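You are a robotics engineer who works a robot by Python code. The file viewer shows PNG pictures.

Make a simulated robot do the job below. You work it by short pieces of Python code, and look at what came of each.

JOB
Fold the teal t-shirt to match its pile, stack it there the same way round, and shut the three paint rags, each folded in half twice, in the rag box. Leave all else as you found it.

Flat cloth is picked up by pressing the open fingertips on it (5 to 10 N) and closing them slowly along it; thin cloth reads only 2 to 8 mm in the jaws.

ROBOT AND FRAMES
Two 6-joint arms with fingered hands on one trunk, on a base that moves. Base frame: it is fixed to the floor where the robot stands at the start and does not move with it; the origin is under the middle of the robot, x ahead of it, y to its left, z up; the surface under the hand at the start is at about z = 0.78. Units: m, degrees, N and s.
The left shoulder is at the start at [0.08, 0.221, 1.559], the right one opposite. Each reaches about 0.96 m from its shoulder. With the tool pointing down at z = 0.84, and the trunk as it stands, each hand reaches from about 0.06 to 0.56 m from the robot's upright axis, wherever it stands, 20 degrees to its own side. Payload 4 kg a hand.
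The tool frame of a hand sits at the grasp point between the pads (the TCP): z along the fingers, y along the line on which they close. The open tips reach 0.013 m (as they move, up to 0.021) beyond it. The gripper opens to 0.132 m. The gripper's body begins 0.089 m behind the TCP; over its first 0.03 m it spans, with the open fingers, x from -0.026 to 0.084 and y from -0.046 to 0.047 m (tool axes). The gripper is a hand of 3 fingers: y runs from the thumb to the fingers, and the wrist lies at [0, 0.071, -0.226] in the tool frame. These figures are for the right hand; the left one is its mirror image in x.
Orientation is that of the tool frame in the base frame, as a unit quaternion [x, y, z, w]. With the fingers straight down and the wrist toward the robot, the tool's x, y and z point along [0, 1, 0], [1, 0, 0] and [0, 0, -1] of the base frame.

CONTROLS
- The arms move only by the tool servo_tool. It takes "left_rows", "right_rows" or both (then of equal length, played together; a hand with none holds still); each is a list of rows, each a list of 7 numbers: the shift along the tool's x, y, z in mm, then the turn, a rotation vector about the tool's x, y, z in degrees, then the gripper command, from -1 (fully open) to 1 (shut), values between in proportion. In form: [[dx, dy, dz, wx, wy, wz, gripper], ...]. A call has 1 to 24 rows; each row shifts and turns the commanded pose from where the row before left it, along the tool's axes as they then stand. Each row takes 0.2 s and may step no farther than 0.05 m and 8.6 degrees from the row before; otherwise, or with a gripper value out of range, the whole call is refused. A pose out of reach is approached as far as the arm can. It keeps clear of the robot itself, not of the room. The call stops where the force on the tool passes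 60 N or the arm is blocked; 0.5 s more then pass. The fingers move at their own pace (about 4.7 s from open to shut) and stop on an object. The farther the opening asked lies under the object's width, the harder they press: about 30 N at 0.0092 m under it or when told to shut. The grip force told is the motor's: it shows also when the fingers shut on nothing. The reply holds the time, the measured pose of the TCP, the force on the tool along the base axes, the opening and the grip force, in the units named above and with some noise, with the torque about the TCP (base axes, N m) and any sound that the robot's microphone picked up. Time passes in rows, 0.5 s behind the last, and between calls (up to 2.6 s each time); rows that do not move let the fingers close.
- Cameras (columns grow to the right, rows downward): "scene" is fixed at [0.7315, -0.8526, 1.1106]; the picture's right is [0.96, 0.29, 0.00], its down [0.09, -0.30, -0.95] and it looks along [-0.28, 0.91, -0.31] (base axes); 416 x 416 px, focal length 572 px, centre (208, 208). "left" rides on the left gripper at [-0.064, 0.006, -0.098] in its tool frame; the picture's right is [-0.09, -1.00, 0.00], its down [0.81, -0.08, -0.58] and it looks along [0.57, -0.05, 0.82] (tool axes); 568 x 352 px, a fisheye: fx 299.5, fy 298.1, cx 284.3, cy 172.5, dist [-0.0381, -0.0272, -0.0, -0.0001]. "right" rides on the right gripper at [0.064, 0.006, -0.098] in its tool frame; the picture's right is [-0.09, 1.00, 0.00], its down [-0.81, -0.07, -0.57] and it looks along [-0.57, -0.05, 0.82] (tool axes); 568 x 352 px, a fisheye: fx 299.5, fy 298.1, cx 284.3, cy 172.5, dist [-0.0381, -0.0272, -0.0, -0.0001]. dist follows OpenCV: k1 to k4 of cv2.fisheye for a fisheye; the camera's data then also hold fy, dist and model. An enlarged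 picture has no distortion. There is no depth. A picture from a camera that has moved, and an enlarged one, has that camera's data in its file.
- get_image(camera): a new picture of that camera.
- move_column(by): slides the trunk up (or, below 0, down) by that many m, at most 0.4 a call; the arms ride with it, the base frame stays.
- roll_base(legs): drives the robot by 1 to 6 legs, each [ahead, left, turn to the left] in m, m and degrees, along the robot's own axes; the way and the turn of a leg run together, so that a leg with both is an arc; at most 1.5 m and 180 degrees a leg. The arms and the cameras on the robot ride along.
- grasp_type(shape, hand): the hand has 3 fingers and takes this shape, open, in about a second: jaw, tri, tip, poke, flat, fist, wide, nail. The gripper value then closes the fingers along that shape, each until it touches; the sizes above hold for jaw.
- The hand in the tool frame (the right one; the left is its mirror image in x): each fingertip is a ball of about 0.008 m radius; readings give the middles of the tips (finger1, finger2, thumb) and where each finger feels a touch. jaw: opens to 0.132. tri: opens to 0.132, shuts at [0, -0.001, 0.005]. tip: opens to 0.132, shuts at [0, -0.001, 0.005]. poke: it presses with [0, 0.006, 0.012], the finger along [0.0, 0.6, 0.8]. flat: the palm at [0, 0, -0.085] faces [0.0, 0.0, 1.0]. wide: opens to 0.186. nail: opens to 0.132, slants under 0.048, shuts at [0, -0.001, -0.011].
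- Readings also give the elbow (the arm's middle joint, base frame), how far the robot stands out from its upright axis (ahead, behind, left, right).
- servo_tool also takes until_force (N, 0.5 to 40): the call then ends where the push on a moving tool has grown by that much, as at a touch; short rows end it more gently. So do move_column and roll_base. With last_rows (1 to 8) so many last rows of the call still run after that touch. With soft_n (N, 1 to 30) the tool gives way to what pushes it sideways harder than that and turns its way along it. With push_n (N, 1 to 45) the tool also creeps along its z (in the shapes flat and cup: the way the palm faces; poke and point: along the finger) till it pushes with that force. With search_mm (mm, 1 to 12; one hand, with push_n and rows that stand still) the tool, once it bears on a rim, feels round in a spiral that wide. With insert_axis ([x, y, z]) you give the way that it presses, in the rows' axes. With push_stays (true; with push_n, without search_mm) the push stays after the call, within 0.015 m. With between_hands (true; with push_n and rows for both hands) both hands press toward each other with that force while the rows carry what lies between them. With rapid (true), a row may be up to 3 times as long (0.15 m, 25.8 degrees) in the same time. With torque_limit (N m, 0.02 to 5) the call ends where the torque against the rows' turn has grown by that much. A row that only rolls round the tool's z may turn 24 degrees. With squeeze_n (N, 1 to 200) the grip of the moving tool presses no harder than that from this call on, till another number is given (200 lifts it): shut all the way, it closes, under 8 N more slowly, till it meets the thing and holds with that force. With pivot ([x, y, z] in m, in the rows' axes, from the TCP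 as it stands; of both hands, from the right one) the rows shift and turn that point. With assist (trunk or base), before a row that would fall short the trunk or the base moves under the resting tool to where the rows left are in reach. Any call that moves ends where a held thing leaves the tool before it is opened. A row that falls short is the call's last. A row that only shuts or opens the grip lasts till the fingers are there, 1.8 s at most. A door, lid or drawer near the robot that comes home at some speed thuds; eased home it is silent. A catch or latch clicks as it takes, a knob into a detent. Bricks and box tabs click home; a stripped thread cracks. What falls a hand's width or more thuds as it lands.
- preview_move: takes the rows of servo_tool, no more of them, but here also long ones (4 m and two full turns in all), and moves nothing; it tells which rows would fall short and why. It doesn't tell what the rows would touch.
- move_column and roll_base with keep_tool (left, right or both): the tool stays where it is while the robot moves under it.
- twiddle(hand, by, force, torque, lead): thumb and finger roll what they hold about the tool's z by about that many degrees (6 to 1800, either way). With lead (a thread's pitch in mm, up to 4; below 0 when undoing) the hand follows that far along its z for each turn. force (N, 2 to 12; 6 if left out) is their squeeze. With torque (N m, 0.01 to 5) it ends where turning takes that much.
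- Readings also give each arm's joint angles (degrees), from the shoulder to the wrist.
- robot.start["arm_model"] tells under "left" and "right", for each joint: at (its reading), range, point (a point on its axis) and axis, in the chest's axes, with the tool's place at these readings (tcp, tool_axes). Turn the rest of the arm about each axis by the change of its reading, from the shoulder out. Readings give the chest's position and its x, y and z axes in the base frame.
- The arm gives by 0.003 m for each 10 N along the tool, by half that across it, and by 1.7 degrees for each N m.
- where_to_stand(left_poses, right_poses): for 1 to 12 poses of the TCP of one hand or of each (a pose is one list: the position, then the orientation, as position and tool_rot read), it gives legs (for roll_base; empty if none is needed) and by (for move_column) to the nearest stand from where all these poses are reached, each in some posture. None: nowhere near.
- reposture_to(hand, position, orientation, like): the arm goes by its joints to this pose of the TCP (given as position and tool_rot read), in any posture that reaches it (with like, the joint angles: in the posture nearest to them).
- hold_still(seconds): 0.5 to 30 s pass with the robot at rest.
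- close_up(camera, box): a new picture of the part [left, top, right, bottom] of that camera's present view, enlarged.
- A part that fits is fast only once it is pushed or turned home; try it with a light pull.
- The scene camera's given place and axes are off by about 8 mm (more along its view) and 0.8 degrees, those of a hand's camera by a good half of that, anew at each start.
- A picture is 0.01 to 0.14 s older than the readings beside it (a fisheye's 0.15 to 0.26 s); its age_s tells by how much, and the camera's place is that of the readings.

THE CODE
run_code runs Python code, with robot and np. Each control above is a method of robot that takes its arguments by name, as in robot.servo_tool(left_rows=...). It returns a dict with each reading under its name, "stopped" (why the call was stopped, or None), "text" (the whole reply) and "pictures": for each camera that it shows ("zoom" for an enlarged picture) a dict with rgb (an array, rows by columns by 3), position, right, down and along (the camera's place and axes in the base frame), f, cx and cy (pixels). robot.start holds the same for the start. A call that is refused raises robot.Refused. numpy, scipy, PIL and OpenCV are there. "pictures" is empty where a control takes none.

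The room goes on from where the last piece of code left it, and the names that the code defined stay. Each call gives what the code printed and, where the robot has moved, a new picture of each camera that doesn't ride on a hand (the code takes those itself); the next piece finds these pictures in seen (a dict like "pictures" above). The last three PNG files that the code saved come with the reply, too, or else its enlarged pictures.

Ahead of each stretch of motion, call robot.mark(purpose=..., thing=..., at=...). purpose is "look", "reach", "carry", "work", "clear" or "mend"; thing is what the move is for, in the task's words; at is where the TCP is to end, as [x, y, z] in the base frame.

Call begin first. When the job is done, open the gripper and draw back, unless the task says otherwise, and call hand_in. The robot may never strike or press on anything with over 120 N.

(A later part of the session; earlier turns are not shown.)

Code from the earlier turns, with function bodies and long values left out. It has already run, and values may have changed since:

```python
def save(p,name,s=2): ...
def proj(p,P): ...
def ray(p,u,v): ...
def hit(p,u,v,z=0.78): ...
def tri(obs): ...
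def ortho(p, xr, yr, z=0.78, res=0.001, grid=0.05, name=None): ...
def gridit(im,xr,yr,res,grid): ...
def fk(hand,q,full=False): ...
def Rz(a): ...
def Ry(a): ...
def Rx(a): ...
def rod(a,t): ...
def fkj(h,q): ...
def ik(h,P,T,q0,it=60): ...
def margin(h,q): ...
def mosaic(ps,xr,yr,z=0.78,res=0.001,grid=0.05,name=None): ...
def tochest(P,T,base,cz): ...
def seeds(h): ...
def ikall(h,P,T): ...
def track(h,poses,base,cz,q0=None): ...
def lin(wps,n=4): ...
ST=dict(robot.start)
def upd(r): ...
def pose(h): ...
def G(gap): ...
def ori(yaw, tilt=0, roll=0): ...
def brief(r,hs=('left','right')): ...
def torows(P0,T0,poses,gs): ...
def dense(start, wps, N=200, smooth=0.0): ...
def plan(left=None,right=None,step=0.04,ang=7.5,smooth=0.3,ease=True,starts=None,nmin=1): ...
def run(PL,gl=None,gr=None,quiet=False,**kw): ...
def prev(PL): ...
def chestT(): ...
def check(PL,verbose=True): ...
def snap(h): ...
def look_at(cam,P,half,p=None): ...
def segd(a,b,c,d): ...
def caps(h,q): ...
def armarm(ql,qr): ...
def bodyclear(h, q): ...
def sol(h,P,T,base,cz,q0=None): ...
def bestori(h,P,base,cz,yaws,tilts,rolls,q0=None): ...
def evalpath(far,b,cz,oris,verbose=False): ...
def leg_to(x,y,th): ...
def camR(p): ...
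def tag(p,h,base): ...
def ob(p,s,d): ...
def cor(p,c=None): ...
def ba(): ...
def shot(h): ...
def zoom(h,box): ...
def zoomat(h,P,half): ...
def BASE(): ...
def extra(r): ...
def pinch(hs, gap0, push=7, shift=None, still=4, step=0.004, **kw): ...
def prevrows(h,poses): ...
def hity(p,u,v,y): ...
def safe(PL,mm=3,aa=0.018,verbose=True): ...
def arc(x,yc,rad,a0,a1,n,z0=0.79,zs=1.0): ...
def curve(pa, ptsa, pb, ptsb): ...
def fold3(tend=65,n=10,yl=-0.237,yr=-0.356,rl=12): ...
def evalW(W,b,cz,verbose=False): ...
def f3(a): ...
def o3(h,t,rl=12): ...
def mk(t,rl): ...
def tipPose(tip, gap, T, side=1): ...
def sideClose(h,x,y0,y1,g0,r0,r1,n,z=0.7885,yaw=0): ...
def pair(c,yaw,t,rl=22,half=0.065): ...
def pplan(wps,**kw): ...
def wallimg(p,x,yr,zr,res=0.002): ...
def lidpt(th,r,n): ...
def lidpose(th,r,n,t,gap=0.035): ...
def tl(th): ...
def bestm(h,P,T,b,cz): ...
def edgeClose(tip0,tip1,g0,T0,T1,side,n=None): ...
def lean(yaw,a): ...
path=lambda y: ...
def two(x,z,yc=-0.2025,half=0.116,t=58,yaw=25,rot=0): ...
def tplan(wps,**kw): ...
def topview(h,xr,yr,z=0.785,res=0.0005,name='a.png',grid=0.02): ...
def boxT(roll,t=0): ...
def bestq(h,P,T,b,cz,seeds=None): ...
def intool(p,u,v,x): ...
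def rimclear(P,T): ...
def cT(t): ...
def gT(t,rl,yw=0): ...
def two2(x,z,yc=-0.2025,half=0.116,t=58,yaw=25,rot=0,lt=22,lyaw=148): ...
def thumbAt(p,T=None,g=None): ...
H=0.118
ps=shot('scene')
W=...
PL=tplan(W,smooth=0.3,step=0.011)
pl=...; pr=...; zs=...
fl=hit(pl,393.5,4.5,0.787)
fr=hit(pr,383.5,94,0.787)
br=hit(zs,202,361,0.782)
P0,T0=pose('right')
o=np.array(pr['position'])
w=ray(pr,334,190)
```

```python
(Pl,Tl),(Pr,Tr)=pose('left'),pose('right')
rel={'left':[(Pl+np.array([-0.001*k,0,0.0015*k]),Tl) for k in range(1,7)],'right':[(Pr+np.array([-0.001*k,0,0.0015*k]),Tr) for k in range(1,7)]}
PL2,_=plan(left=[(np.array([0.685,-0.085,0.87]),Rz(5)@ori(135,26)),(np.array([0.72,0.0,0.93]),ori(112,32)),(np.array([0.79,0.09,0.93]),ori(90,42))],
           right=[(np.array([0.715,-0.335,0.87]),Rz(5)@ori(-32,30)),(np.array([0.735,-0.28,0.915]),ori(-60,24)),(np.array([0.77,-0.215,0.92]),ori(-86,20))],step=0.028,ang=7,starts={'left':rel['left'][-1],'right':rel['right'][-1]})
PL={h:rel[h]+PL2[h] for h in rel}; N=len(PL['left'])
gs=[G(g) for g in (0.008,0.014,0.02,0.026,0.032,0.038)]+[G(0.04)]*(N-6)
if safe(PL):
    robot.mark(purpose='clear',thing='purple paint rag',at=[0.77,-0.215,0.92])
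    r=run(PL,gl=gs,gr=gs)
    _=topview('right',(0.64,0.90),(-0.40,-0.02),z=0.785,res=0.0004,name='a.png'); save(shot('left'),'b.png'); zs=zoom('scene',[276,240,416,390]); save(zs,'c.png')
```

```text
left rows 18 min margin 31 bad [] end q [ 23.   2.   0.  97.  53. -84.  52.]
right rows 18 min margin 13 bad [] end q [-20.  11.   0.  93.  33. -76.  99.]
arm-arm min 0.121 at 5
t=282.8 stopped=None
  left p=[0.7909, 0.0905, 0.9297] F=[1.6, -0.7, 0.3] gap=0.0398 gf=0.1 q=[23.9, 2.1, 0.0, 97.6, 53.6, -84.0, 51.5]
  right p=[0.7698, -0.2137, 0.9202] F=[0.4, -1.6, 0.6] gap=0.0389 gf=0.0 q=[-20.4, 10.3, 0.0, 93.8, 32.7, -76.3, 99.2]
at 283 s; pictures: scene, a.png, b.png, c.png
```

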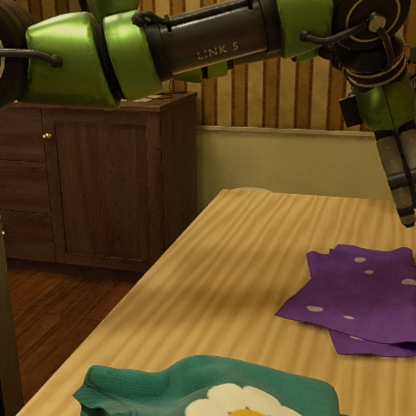

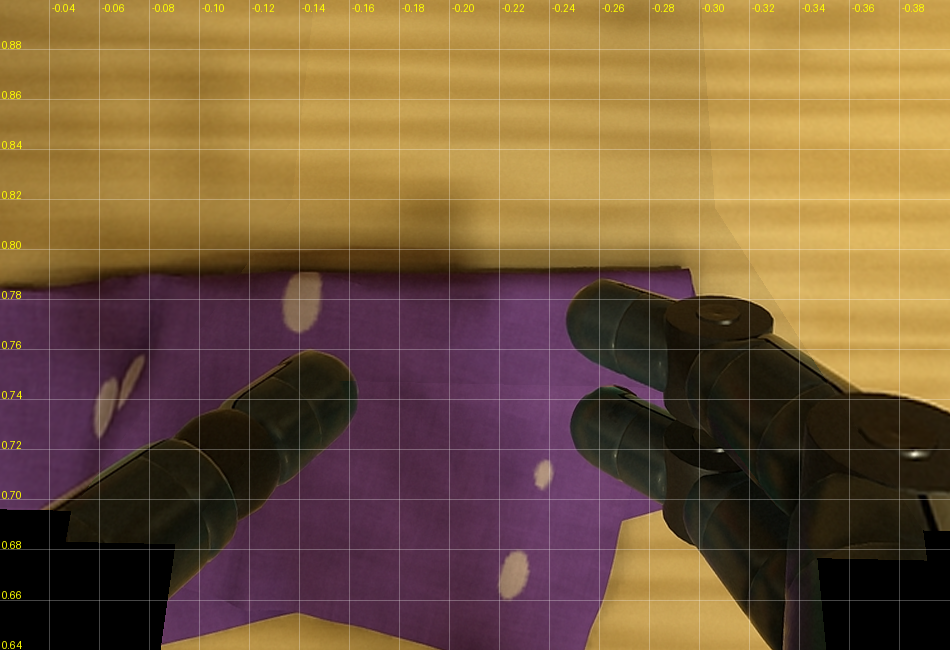

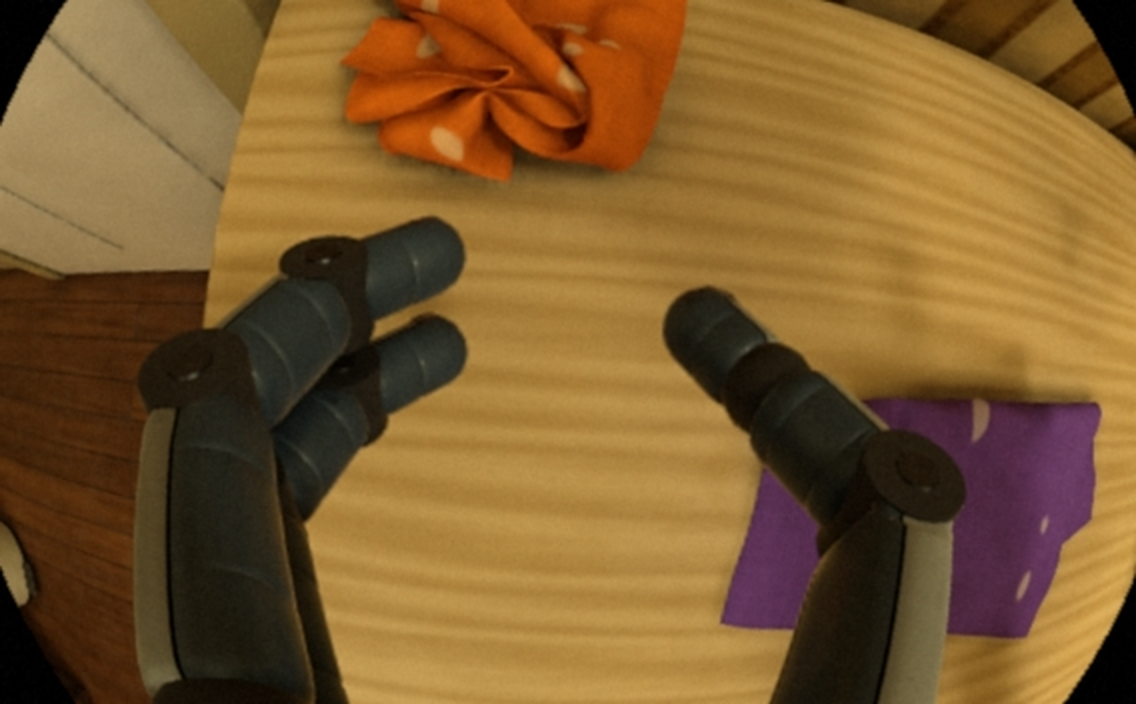

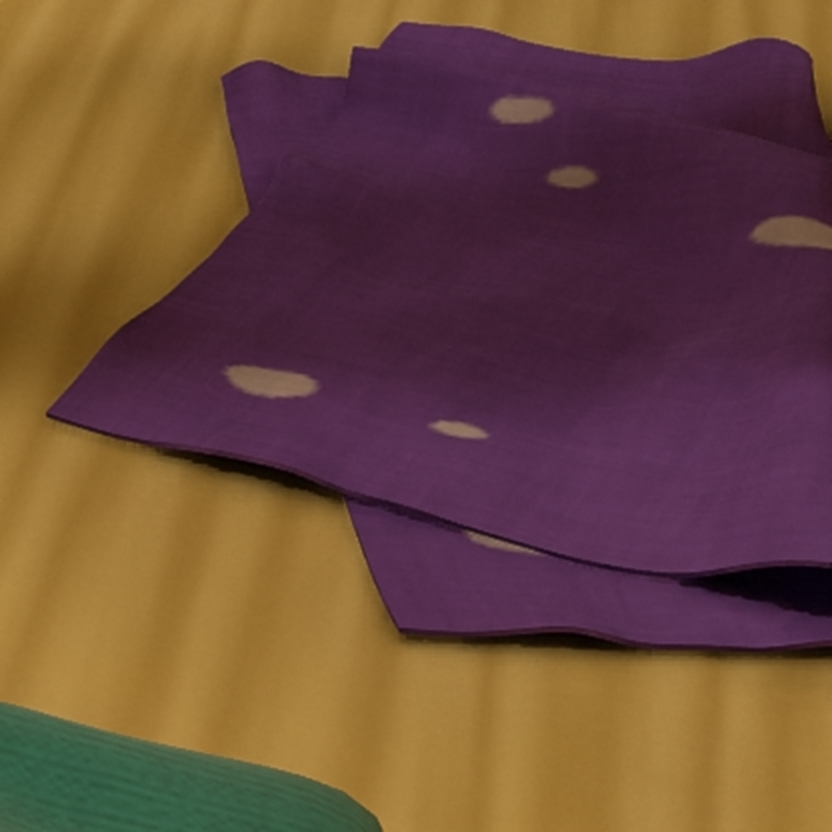

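```python
vr=[zoom('right',b_) for b_ in ([20,60,260,300],[200,150,420,352],[300,60,548,300],[140,40,430,200])]
vl=[zoom('left',[340,180,560,335])]
_=mosaic(vr,(0.58,0.84),(-0.36,0.04),z=0.784,res=0.0004,grid=0.02,name='a.png')
_=mosaic(vl,(0.58,0.84),(-0.36,0.04),z=0.784,res=0.0004,grid=0.02,name='b.png')
zs=zoom('scene',[266,230,416,370]); _=mosaic([zs],(0.58,0.84),(-0.36,0.04),z=0.784,res=0.0004,grid=0.02,name='c.png')
```

```text
at 283 s; pictures: a.png, b.png, c.png
```

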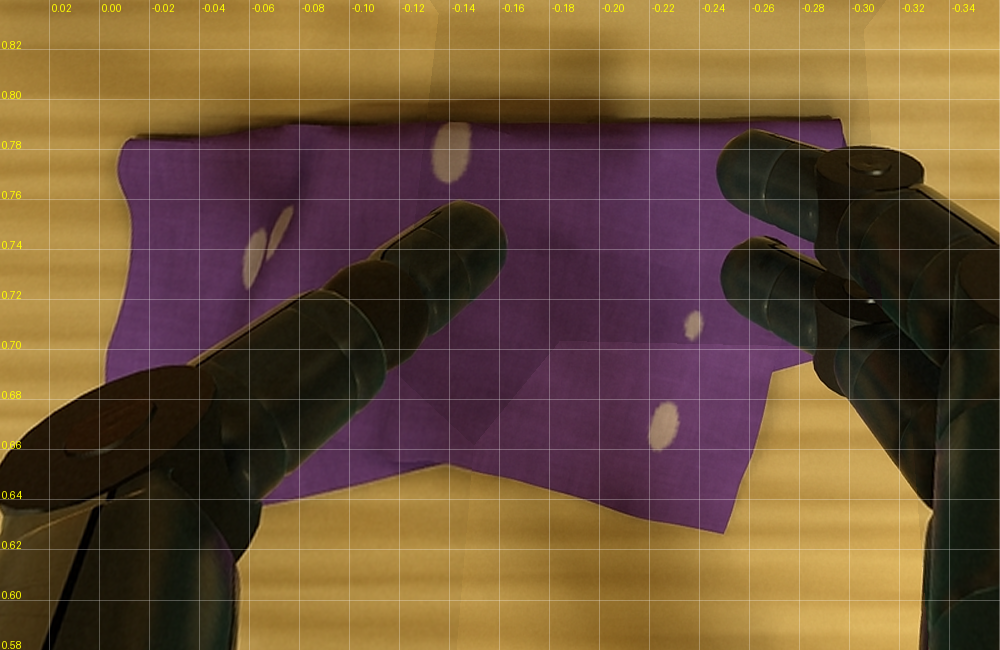

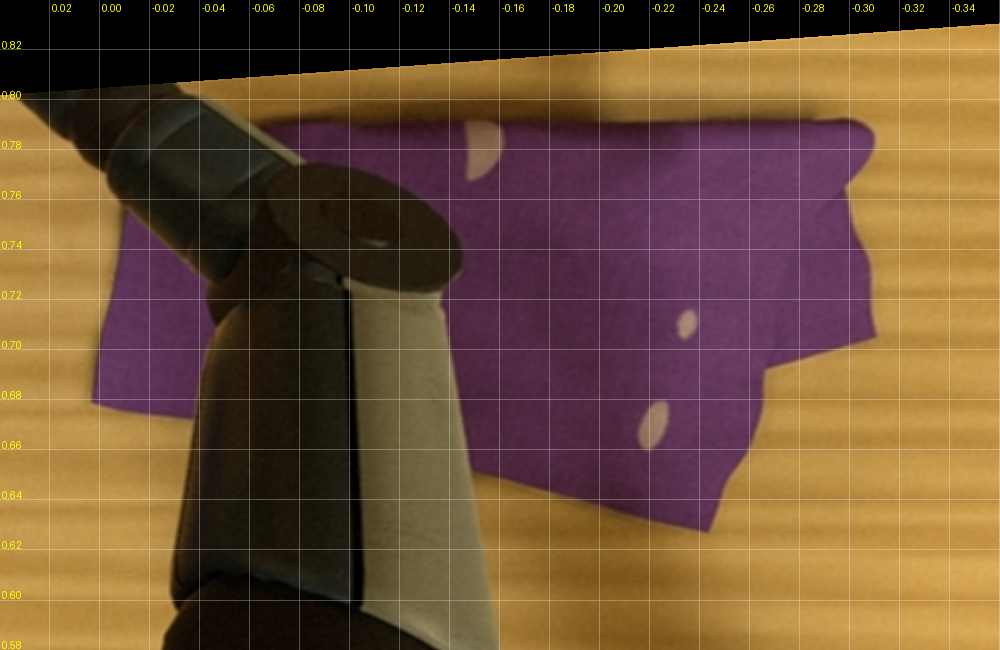

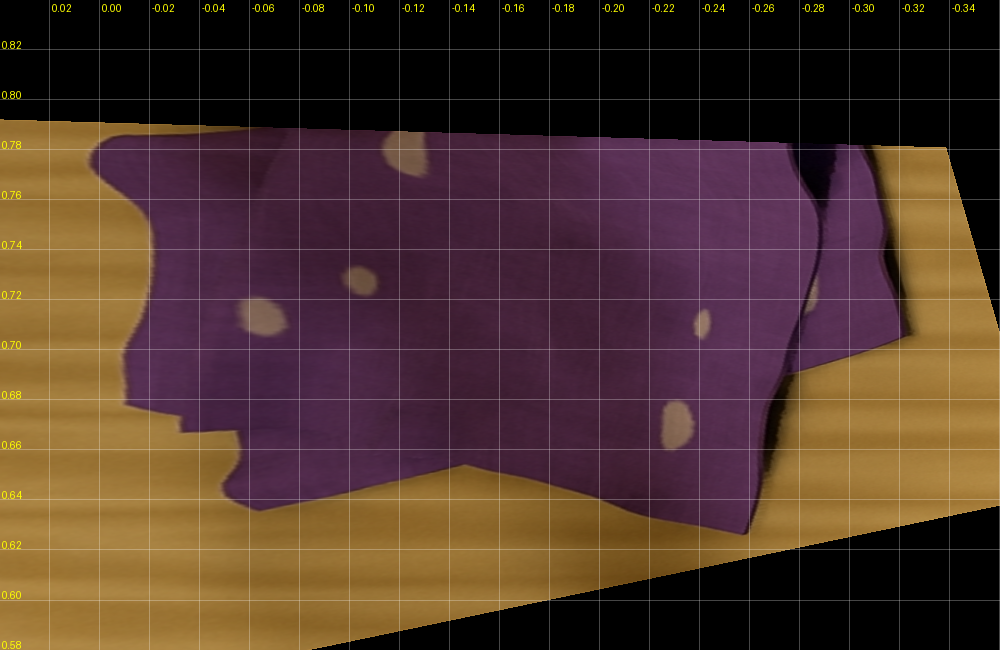

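```python
z1=zoom('scene',[295,232,375,292]); save(z1,'a.png'); z2=zoom('scene',[268,280,368,362]); save(z2,'b.png'); z3=zoom('left',[345,225,425,330]); save(z3,'c.png')
b=BASE()
for cz in (1.45,1.52):
    print(cz)
    for yaw in (150,160,168,-12,10,25):
        print('  L',yaw,[(m,[int(a) for a in q]) for m,q in bestq('left',[0.701,-0.02,0.795],ori(yaw,0),b,cz)][:1])
    for yaw in (-12,-25,-40,-150,-165):
        print('  R',yaw,[(m,[int(a) for a in q]) for m,q in bestq('right',[0.655,-0.238,0.795],ori(yaw,0),b,cz)][:1])
```

```text
1.45
  L 150 [(33, [2, -2, 0, 90, 25, -55, 139])]
  L 160 [(19, [0, -3, 0, 90, 17, -51, 153])]
  L 168 [(7, [-1, -4, 0, 91, 9, -48, 165])]
  L -12 []
  L 10 []
  L 25 []
  R -12 [(0, [-23, 18, 0, 64, 24, -115, 38])]
  R -25 [(5, [-21, 16, 0, 67, 30, -110, 50])]
  R -40 [(11, [-20, 13, 0, 71, 35, -104, 62])]
  R -150 []
  R -165 [(13, [-31, -3, 0, 90, -13, -49, -159])]
1.52
  L 150 [(40, [2, 1, 0, 74, 30, -44, 132])]
  L 160 [(25, [0, 0, 0, 75, 21, -39, 147])]
  L 168 [(10, [-1, -1, 0, 76, 12, -36, 162])]
  L -12 [(11, [-4, 27, 0, 38, -5, -104, -7])]
  L 10 [(11, [-1, 27, 0, 38, 7, -104, 10])]
  L 25 [(12, [1, 25, 0, 41, 15, -103, 22])]
  R -12 [(15, [-23, 24, 0, 42, 22, -100, 32])]
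  R -25 [(18, [-21, 21, 0, 46, 28, -97, 42])]
  R -40 [(23, [-20, 18, 0, 51, 34, -92, 54])]
  R -150 []
  R -165 [(18, [-31, 0, 0, 75, -17, -37, -154])]
at 283 s; pictures: a.png, b.png, c.png
```

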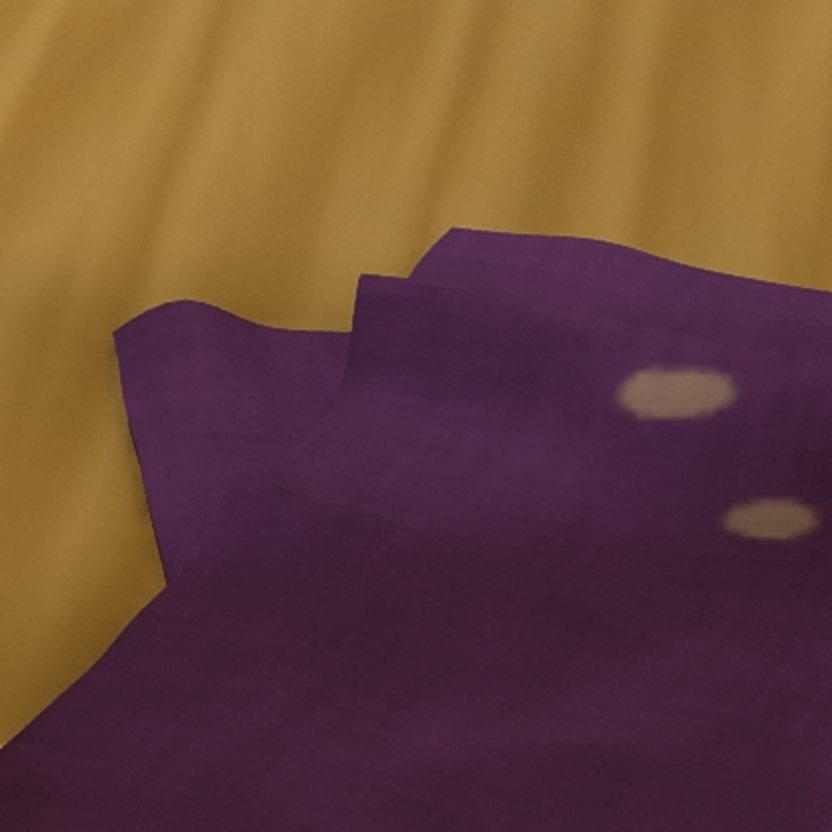

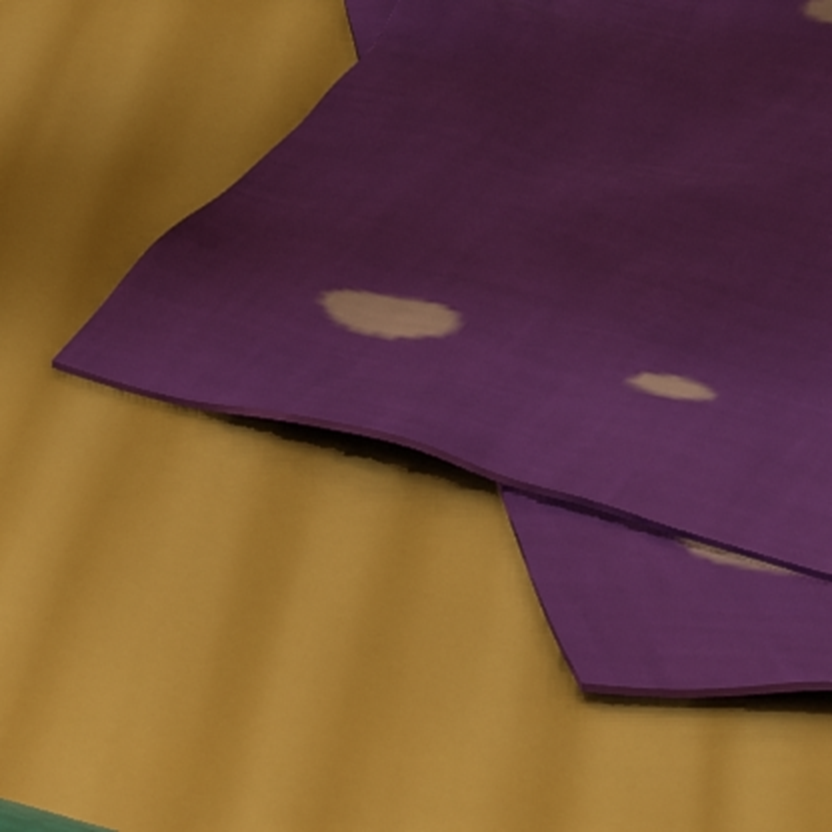

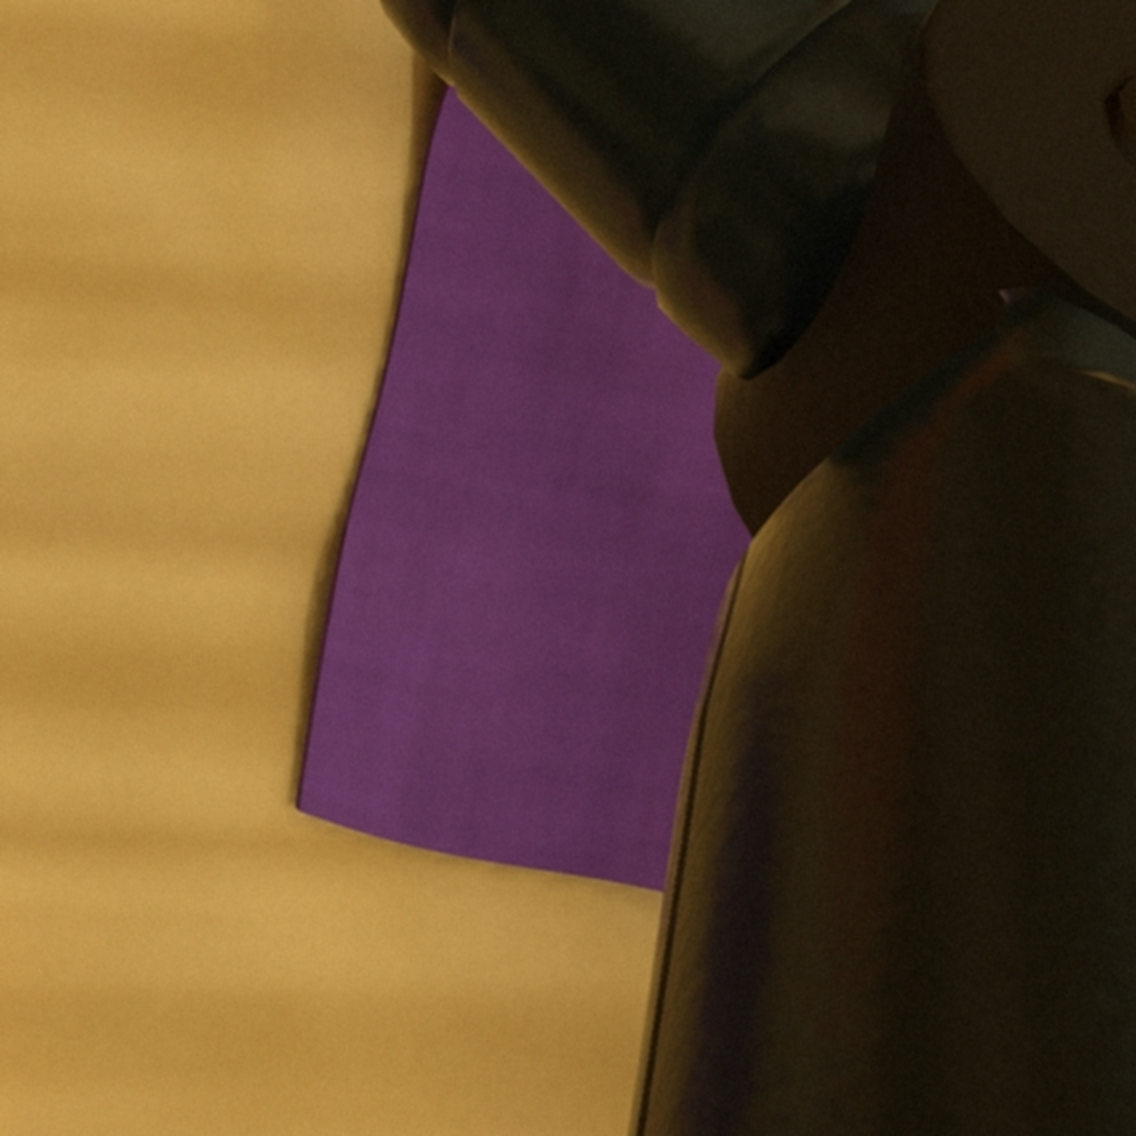

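```python
TLp,TRp=ori(163,0),ori(-30,0)
PL,_=plan(left=[(np.array([0.705,-0.012,0.84]),ori(156,4)),(np.array([0.700,-0.020,0.799]),TLp)],right=[(np.array([0.662,-0.236,0.84]),ori(-36,10)),(np.array([0.6555,-0.237,0.799]),TRp)],step=0.025,ang=7)
if safe(PL):
    robot.mark(purpose='mend',thing='purple paint rag',at=[0.6555,-0.237,0.795])
    r=run(PL,gl=G(0.026),gr=G(0.026))
    pl=shot('left'); save(pl,'a.png'); pr=shot('right'); save(pr,'b.png')
    for h in ('left','right'):
        P0,T0=pose(h); print(h,[(P0+T0@np.array(t)).round(3) for t in ST[h+'_fingertips']])
```

```text
left rows 14 min margin 14 bad [] end q [ -0.  -3.   0.  91.  14. -50. 158.]
right rows 14 min margin 6 bad [] end q [ -21.   15.    0.   69.   32. -109.   55.]
arm-arm min 0.106 at 13
t=286.2 stopped=None
  left p=[0.6993, -0.0201, 0.7986] F=[0.0, -0.3, 0.2] gap=0.0253 gf=0.0 q=[-0.2, -3.9, 0.0, 92.1, 14.1, -50.2, 157.5]
  right p=[0.6556, -0.2386, 0.7992] F=[-0.6, -0.5, 0.1] gap=0.0249 gf=0.1 q=[-20.8, 14.5, 0.0, 69.9, 31.9, -108.9, 55.0]
left [array([ 0.682, -0.002,  0.793]), array([ 0.676, -0.025,  0.792]), array([ 0.72 , -0.027,  0.794])]
right [array([ 0.68 , -0.239,  0.795]), array([ 0.668, -0.26 ,  0.794]), array([ 0.637, -0.228,  0.795])]
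at 286 s; pictures: scene, a.png, b.png
```

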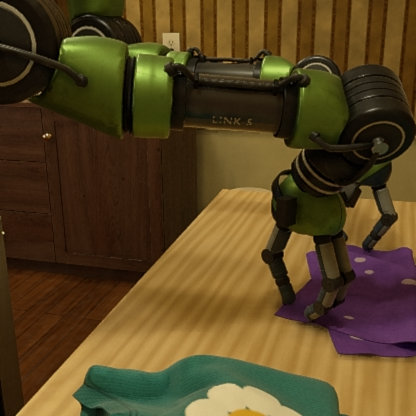

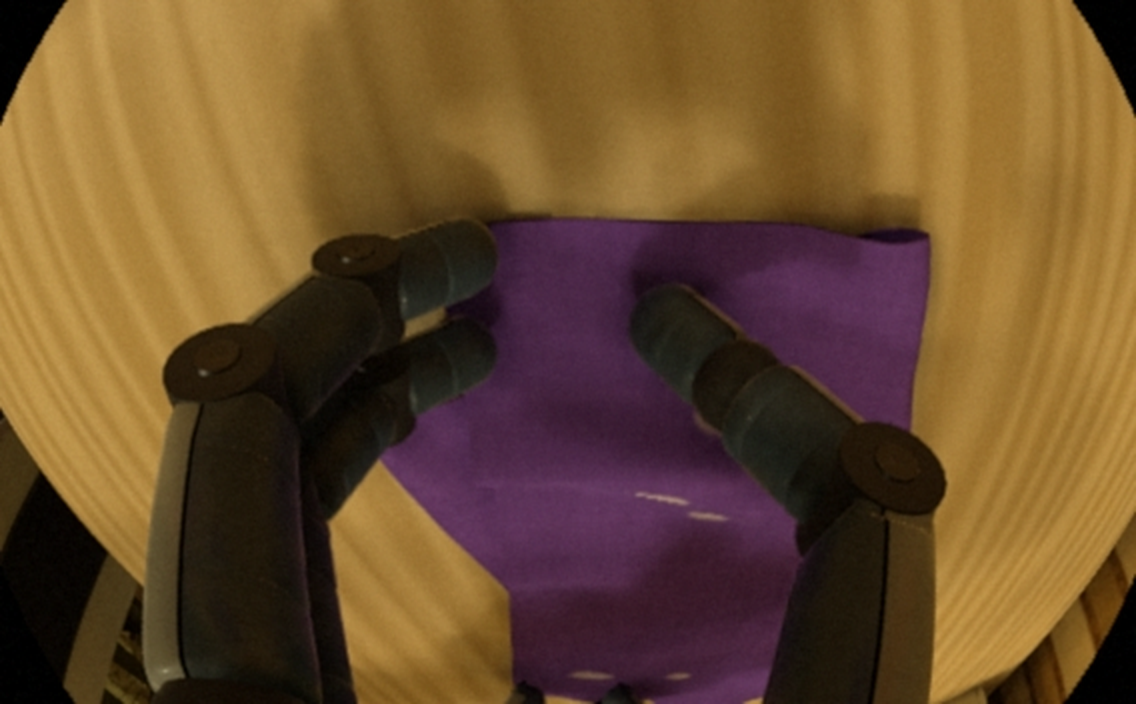

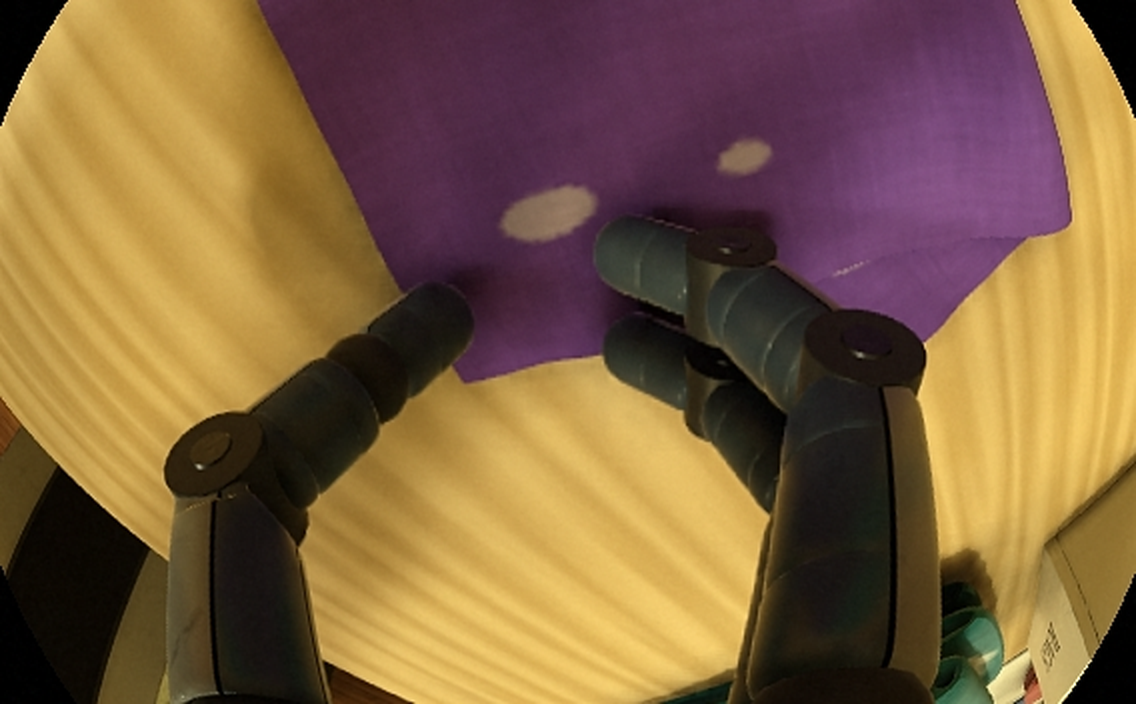

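```python
robot.mark(purpose='mend',thing='purple paint rag',at=[0.6555,-0.237,0.793])
r=pinch(('left','right'),0.026,push=6,step=0.005,still=4,shift={'left':[0.004,0,0],'right':[0.003,0,0]})
pl=shot('left'); save(pl,'a.png'); pr=shot('right'); save(pr,'b.png'); zs=zoom('scene',[266,220,416,370]); save(zs,'c.png')
```

```text
t=290.2 stopped=None
  left p=[0.7037, -0.0198, 0.7922] F=[-0.7, -0.1, 5.9] gap=0.0066 gf=30.0 q=[-0.1, -3.0, 0.0, 89.9, 14.4, -49.0, 157.0]
  right p=[0.6583, -0.2383, 0.7919] F=[-0.4, -1.1, 6.5] gap=0.0079 gf=29.5 q=[-20.7, 15.4, 0.0, 67.3, 31.6, -107.5, 54.0]
  >> ['stops so far: 1']
   left [[-0.0126, 0.0052, 0.0015], [0.0126, 0.0062, 0.0033], [0.0006, -0.0052, 0.0015]]
   right [[0.0118, 0.0062, 0.0026], [-0.0115, 0.0065, 0.0018], [0.0005, -0.0048, -0.0004]]
at 290 s; pictures: scene, a.png, b.png, c.png
```

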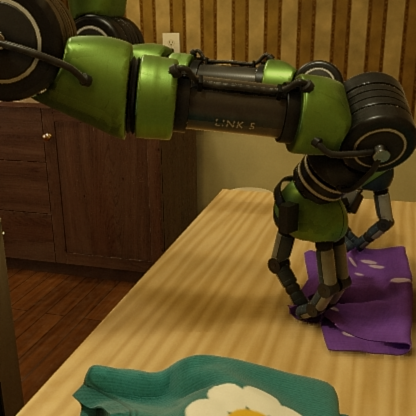

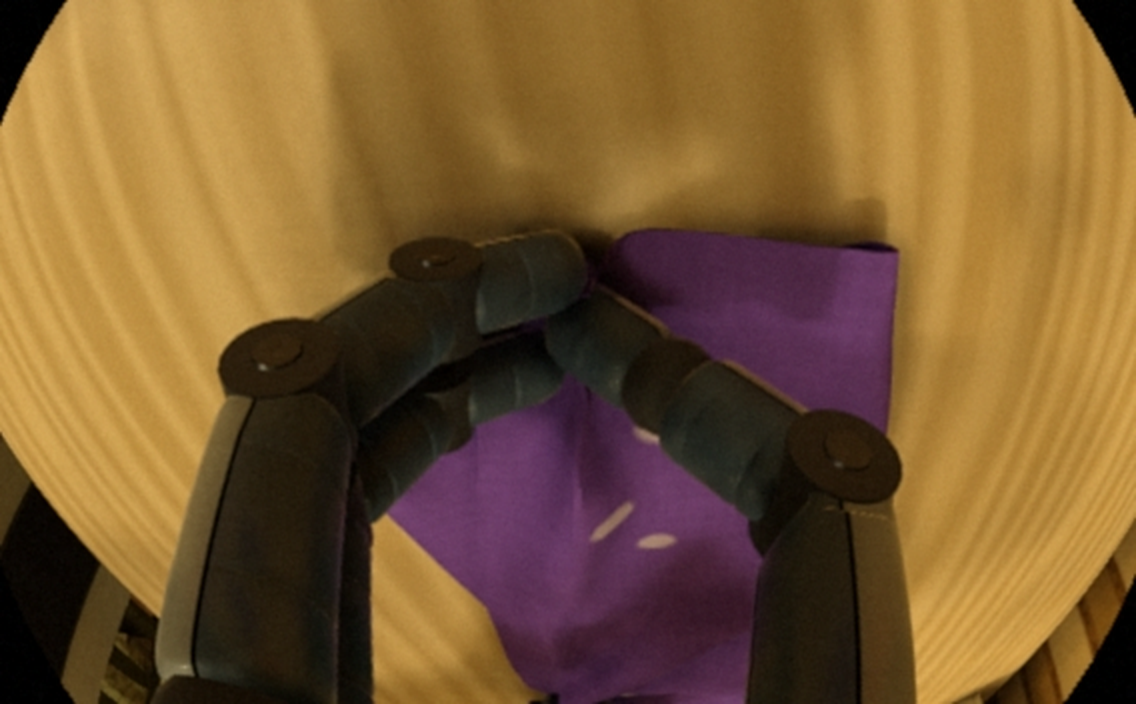

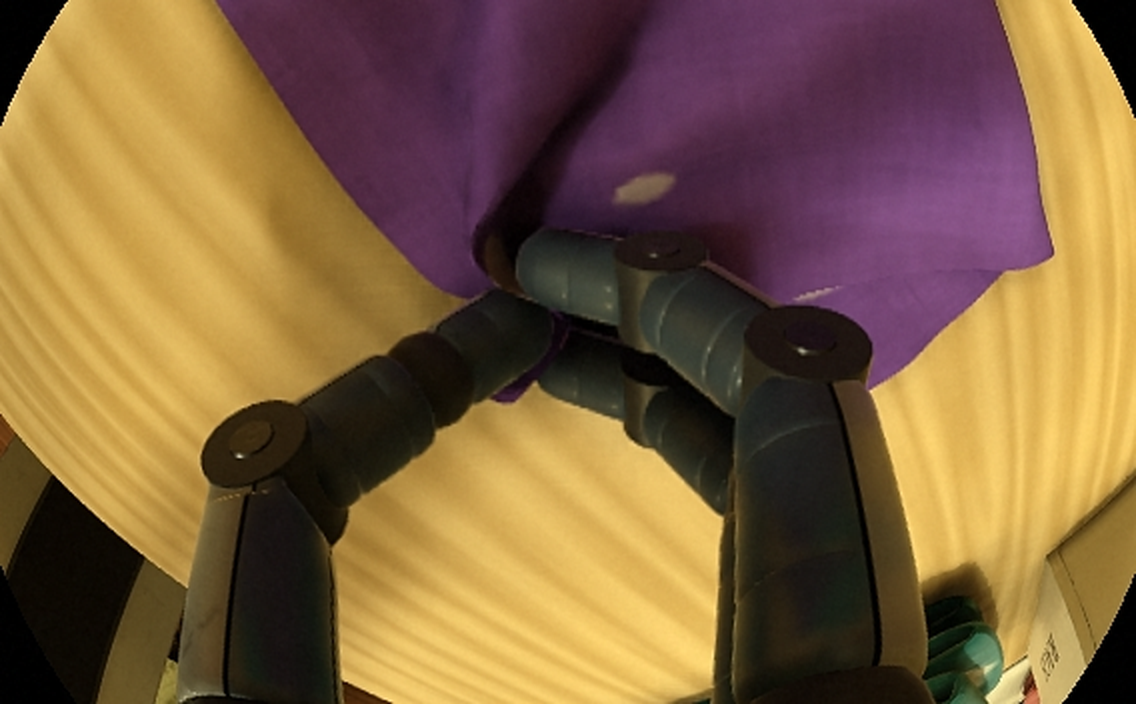

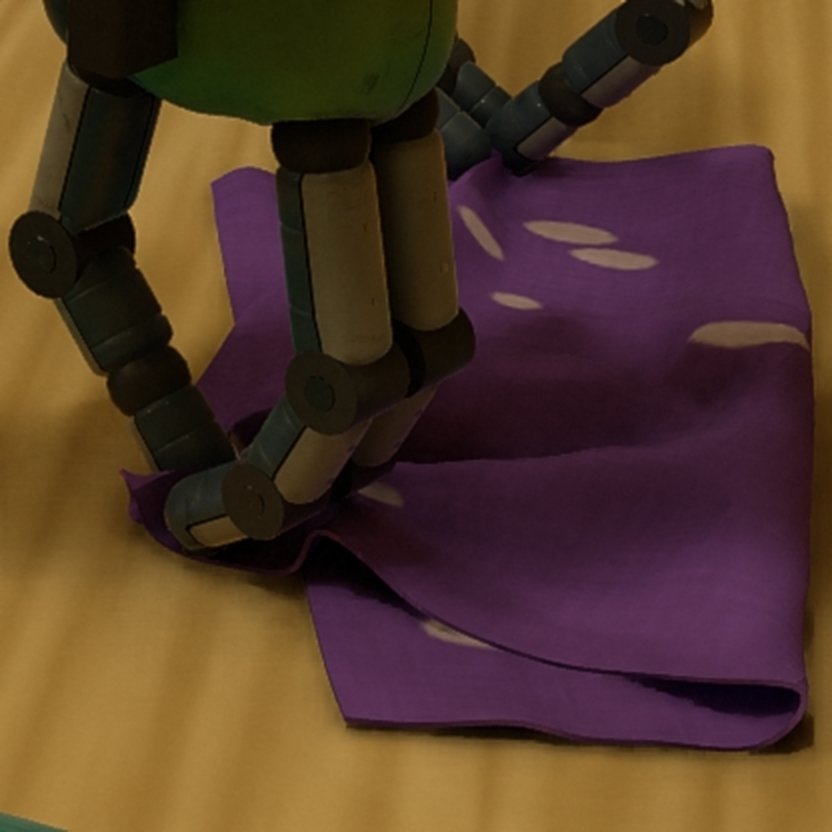

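```python
BL=hit(zs,106,90,0.782); BR=hit(zs,172,360,0.782); print(BL,BR,'fold',hit(pl,449,125,0.787),hit(pr,527,128,0.787))
d=BL-BR; rot=np.degrees(np.arctan2(-d[0],d[1])); M=(BL+BR)/2+np.array([0,0.006,0]); ub=Rz(rot)@np.array([1,0,0.]); print(rot,M,np.linalg.norm(d))
def two3(s,z,rot,M,half=0.113,t=40,lt=15,ryaw=-30,lyaw=163):
    Rr=Rz(rot); c_=np.array([M[0],M[1],z])+Rr@np.array([s,0,0]); return (c_+Rr@[0,half,0],ori(lyaw,lt)),(c_-Rr@[0,half,0],ori(ryaw,t))
wE=two3(0.137,0.882,rot,M,t=30,lt=5,ryaw=-18,lyaw=165); print(wE[0][0],wE[1][0])
PL,_=plan(left=[(np.array([0.714,-0.024,0.835]),ori(163,4)),(np.array([0.735,-0.032,0.868]),ori(164,5)),wE[0]],right=[(np.array([0.682,-0.243,0.845]),ori(-28,16)),(np.array([0.745,-0.254,0.888]),ori(-23,27)),wE[1]],step=0.014,ang=6)
print('dist',np.round([np.linalg.norm(a[0]-b_[0]) for a,b_ in zip(PL['left'],PL['right'])],3))
if safe(PL):
    robot.mark(purpose='mend',thing='purple paint rag',at=[float(a) for a in wE[1][0]])
    r=run(PL)
    pl=shot('left'); save(pl,'a.png'); pr=shot('right'); save(pr,'b.png'); zs=zoom('scene',[256,210,416,370]); save(zs,'c.png')
```

```text
[ 0.6322 -0.0542  0.782 ] [ 0.6949 -0.3139  0.782 ] fold [ 0.7752 -0.0161  0.787 ] [ 0.7801 -0.3013  0.787 ]
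13.56229215450398 [ 0.6635 -0.178   0.782 ] 0.26721007622549664
[ 0.7702 -0.0361  0.882 ] [ 0.8232 -0.2558  0.882 ]
dist [0.223 0.222 0.222 0.222 0.221 0.221 0.221 0.221 0.222 0.222 0.223 0.223 0.223 0.224 0.224 0.225 0.226]
left rows 17 min margin 7 bad [] end q [ -3.   4.   0.  96.   9. -56. 165.]
right rows 17 min margin 8 bad [] end q [ -18.   22.    0.   73.   14. -100.   35.]
arm-arm min 0.104 at 16
t=294.2 stopped=None
  left p=[0.7703, -0.0363, 0.8793] F=[0.1, -0.2, -0.2] gap=0.0065 gf=29.7 q=[-2.9, 3.6, 0.0, 96.2, 9.1, -56.1, 165.4]
  right p=[0.8233, -0.2552, 0.88] F=[-0.6, -1.3, 0.4] gap=0.0076 gf=30.4 q=[-18.3, 21.2, 0.0, 74.5, 14.0, -99.8, 35.3]
at 294 s; pictures: scene, a.png, b.png, c.png
```

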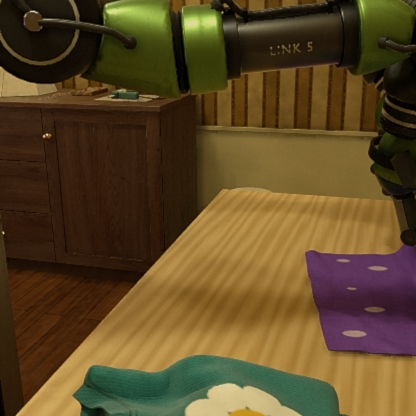

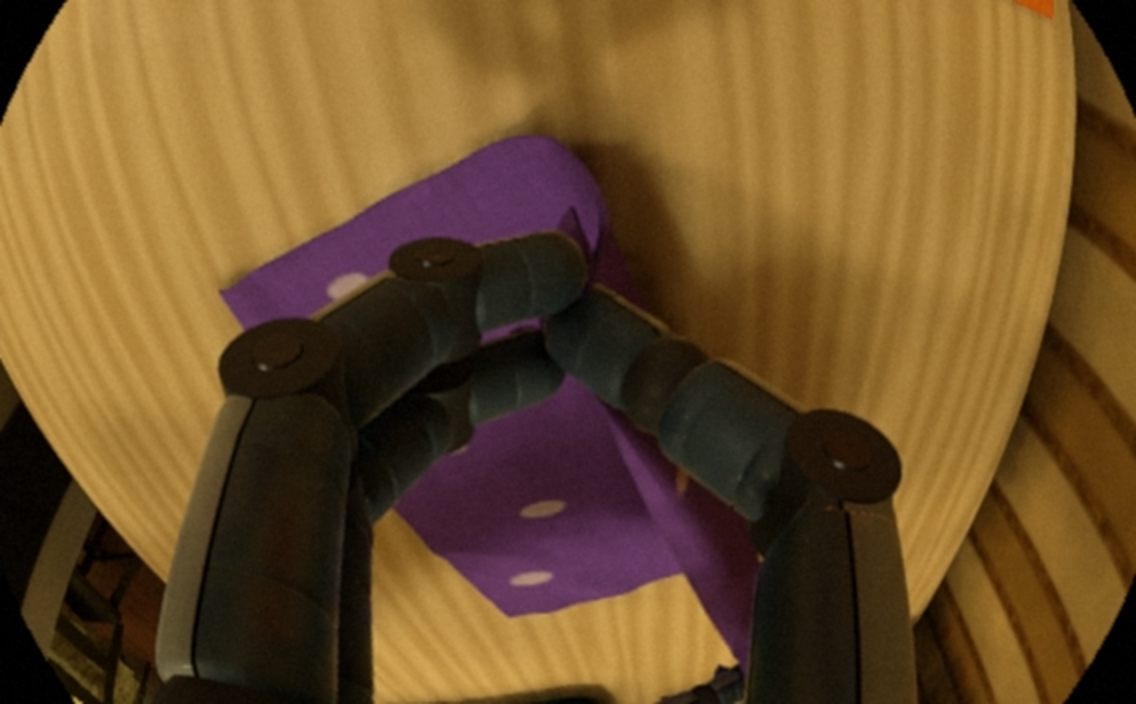

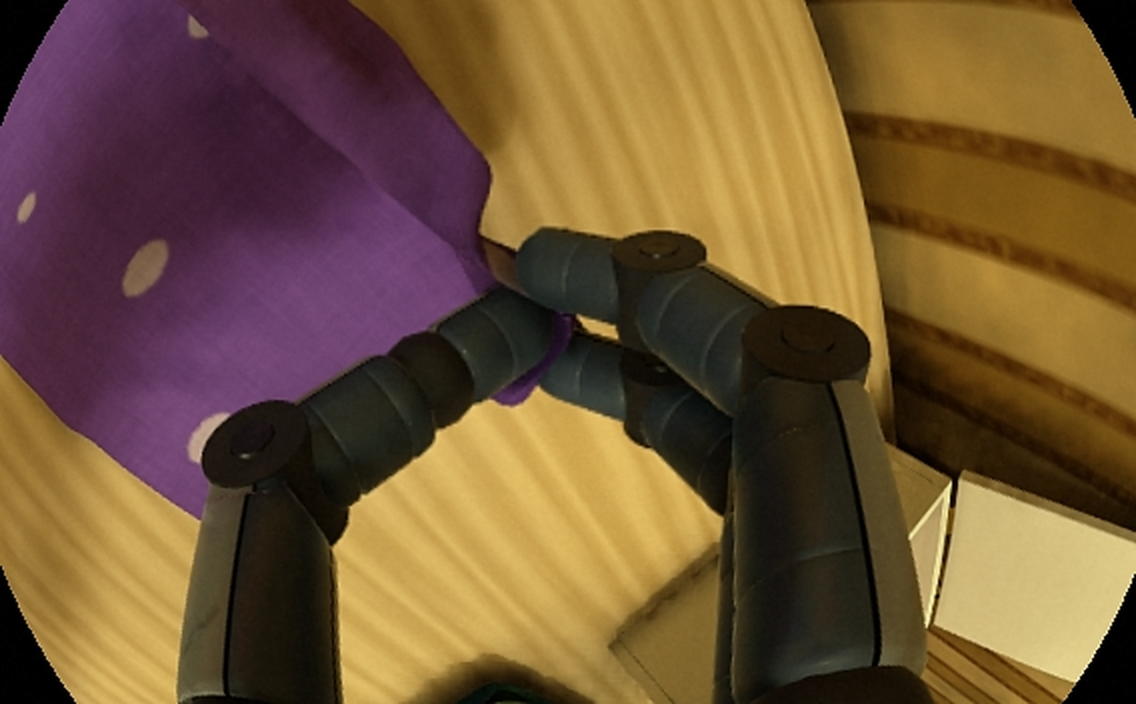

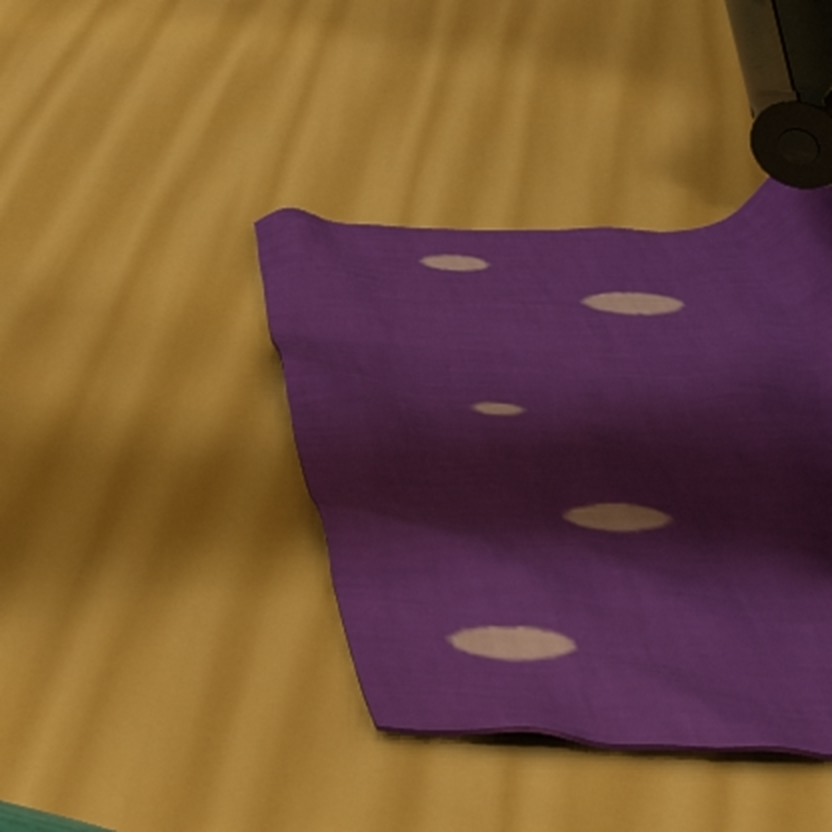

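```python
BL=hit(pl,110,146,0.782); BR=tri([(zs,188.5,364),(pl,255,308)])[0]; print(BL,hit(zs,128,111,0.782),BR,hit(zs,188.5,364,0.782),hit(pl,255,308,0.782))
BR=(hit(zs,188.5,364,0.782)+hit(pl,255,308,0.782))/2
d=BL-BR; rot=np.degrees(np.arctan2(-d[0],d[1])); M=(BL+BR)/2; print(rot,M,np.linalg.norm(d))
W=[two3(0.105,0.868,rot,M,0.114,t=26,lt=6,ryaw=-16,lyaw=165),two3(0.068,0.835,rot,M,0.1145,t=16,lt=6,ryaw=-15,lyaw=166),two3(0.042,0.801,rot,M,0.115,t=3,lt=2,ryaw=-14,lyaw=167)]
print(W[-1][0][0],W[-1][1][0])
PL=tplan(W,smooth=0.3,step=0.011,ang=5)
if safe(PL):
    robot.mark(purpose='mend',thing='purple paint rag',at=[float(a) for a in W[-1][1][0]])
    r=run(PL)
    pl=shot('left'); save(pl,'a.png'); pr=shot('right'); save(pr,'b.png'); zs=zoom('scene',[266,220,416,370]); save(zs,'c.png')
```

```text
[ 0.6333 -0.0502  0.782 ] [ 0.6338 -0.0547  0.782 ] [ 0.6947 -0.3105  0.7799] [ 0.6954 -0.3142  0.782 ] [ 0.695 -0.307  0.782]
13.374708348336954 [ 0.6642 -0.1804  0.782 ] 0.26765903171051125
[ 0.6785 -0.0588  0.801 ] [ 0.7317 -0.2826  0.801 ]
left rows 13 min margin 0 bad [(11, np.float64(0.001)), (12, np.float64(0.003))] end q [ -8.  -8.   0.  96.   4. -46. 172.]
right rows 13 min margin 4 bad [] end q [ -15.   26.    0.   53.   19. -111.   31.]
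arm-arm min 0.104 at 0
NOT SAFE ['every row is in reach'] [0.104 0.105 0.106 0.106 0.107 0.107 0.108 0.109 0.11  0.111 0.112 0.113 0.114]
at 294 s; pictures: scene
```

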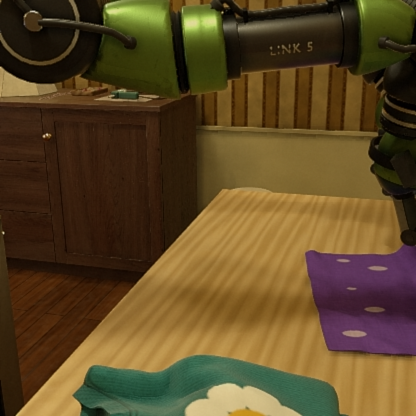

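```python
W=[two3(0.105,0.868,rot,M,0.114,t=26,lt=6,ryaw=-16,lyaw=164),two3(0.068,0.835,rot,M,0.1145,t=16,lt=6,ryaw=-15,lyaw=163),two3(0.042,0.801,rot,M,0.115,t=4,lt=2,ryaw=-15,lyaw=162)]
PL=tplan(W,smooth=0.3,step=0.011,ang=5)
if safe(PL):
    robot.mark(purpose='mend',thing='purple paint rag',at=[float(a) for a in W[-1][1][0]])
    r=run(PL)
    pl=shot('left'); save(pl,'a.png'); pr=shot('right'); save(pr,'b.png'); zs=zoom('scene',[266,220,416,370]); save(zs,'c.png')
```

```text
left rows 13 min margin 7 bad [] end q [ -7.  -7.   0.  95.  10. -47. 164.]
right rows 13 min margin 4 bad [] end q [ -15.   25.    0.   55.   19. -111.   32.]
arm-arm min 0.104 at 0
t=297.2 stopped=None
  left p=[0.6785, -0.0583, 0.801] F=[0.5, -1.4, 0.8] gap=0.0065 gf=30.1 q=[-6.7, -8.0, 0.0, 96.1, 9.7, -46.9, 164.3]
  right p=[0.7328, -0.2832, 0.8005] F=[0.1, 1.1, 1.2] gap=0.0073 gf=30.0 q=[-15.3, 24.8, 0.0, 55.6, 19.3, -110.8, 32.0]
at 297 s; pictures: scene, a.png, b.png, c.png
```

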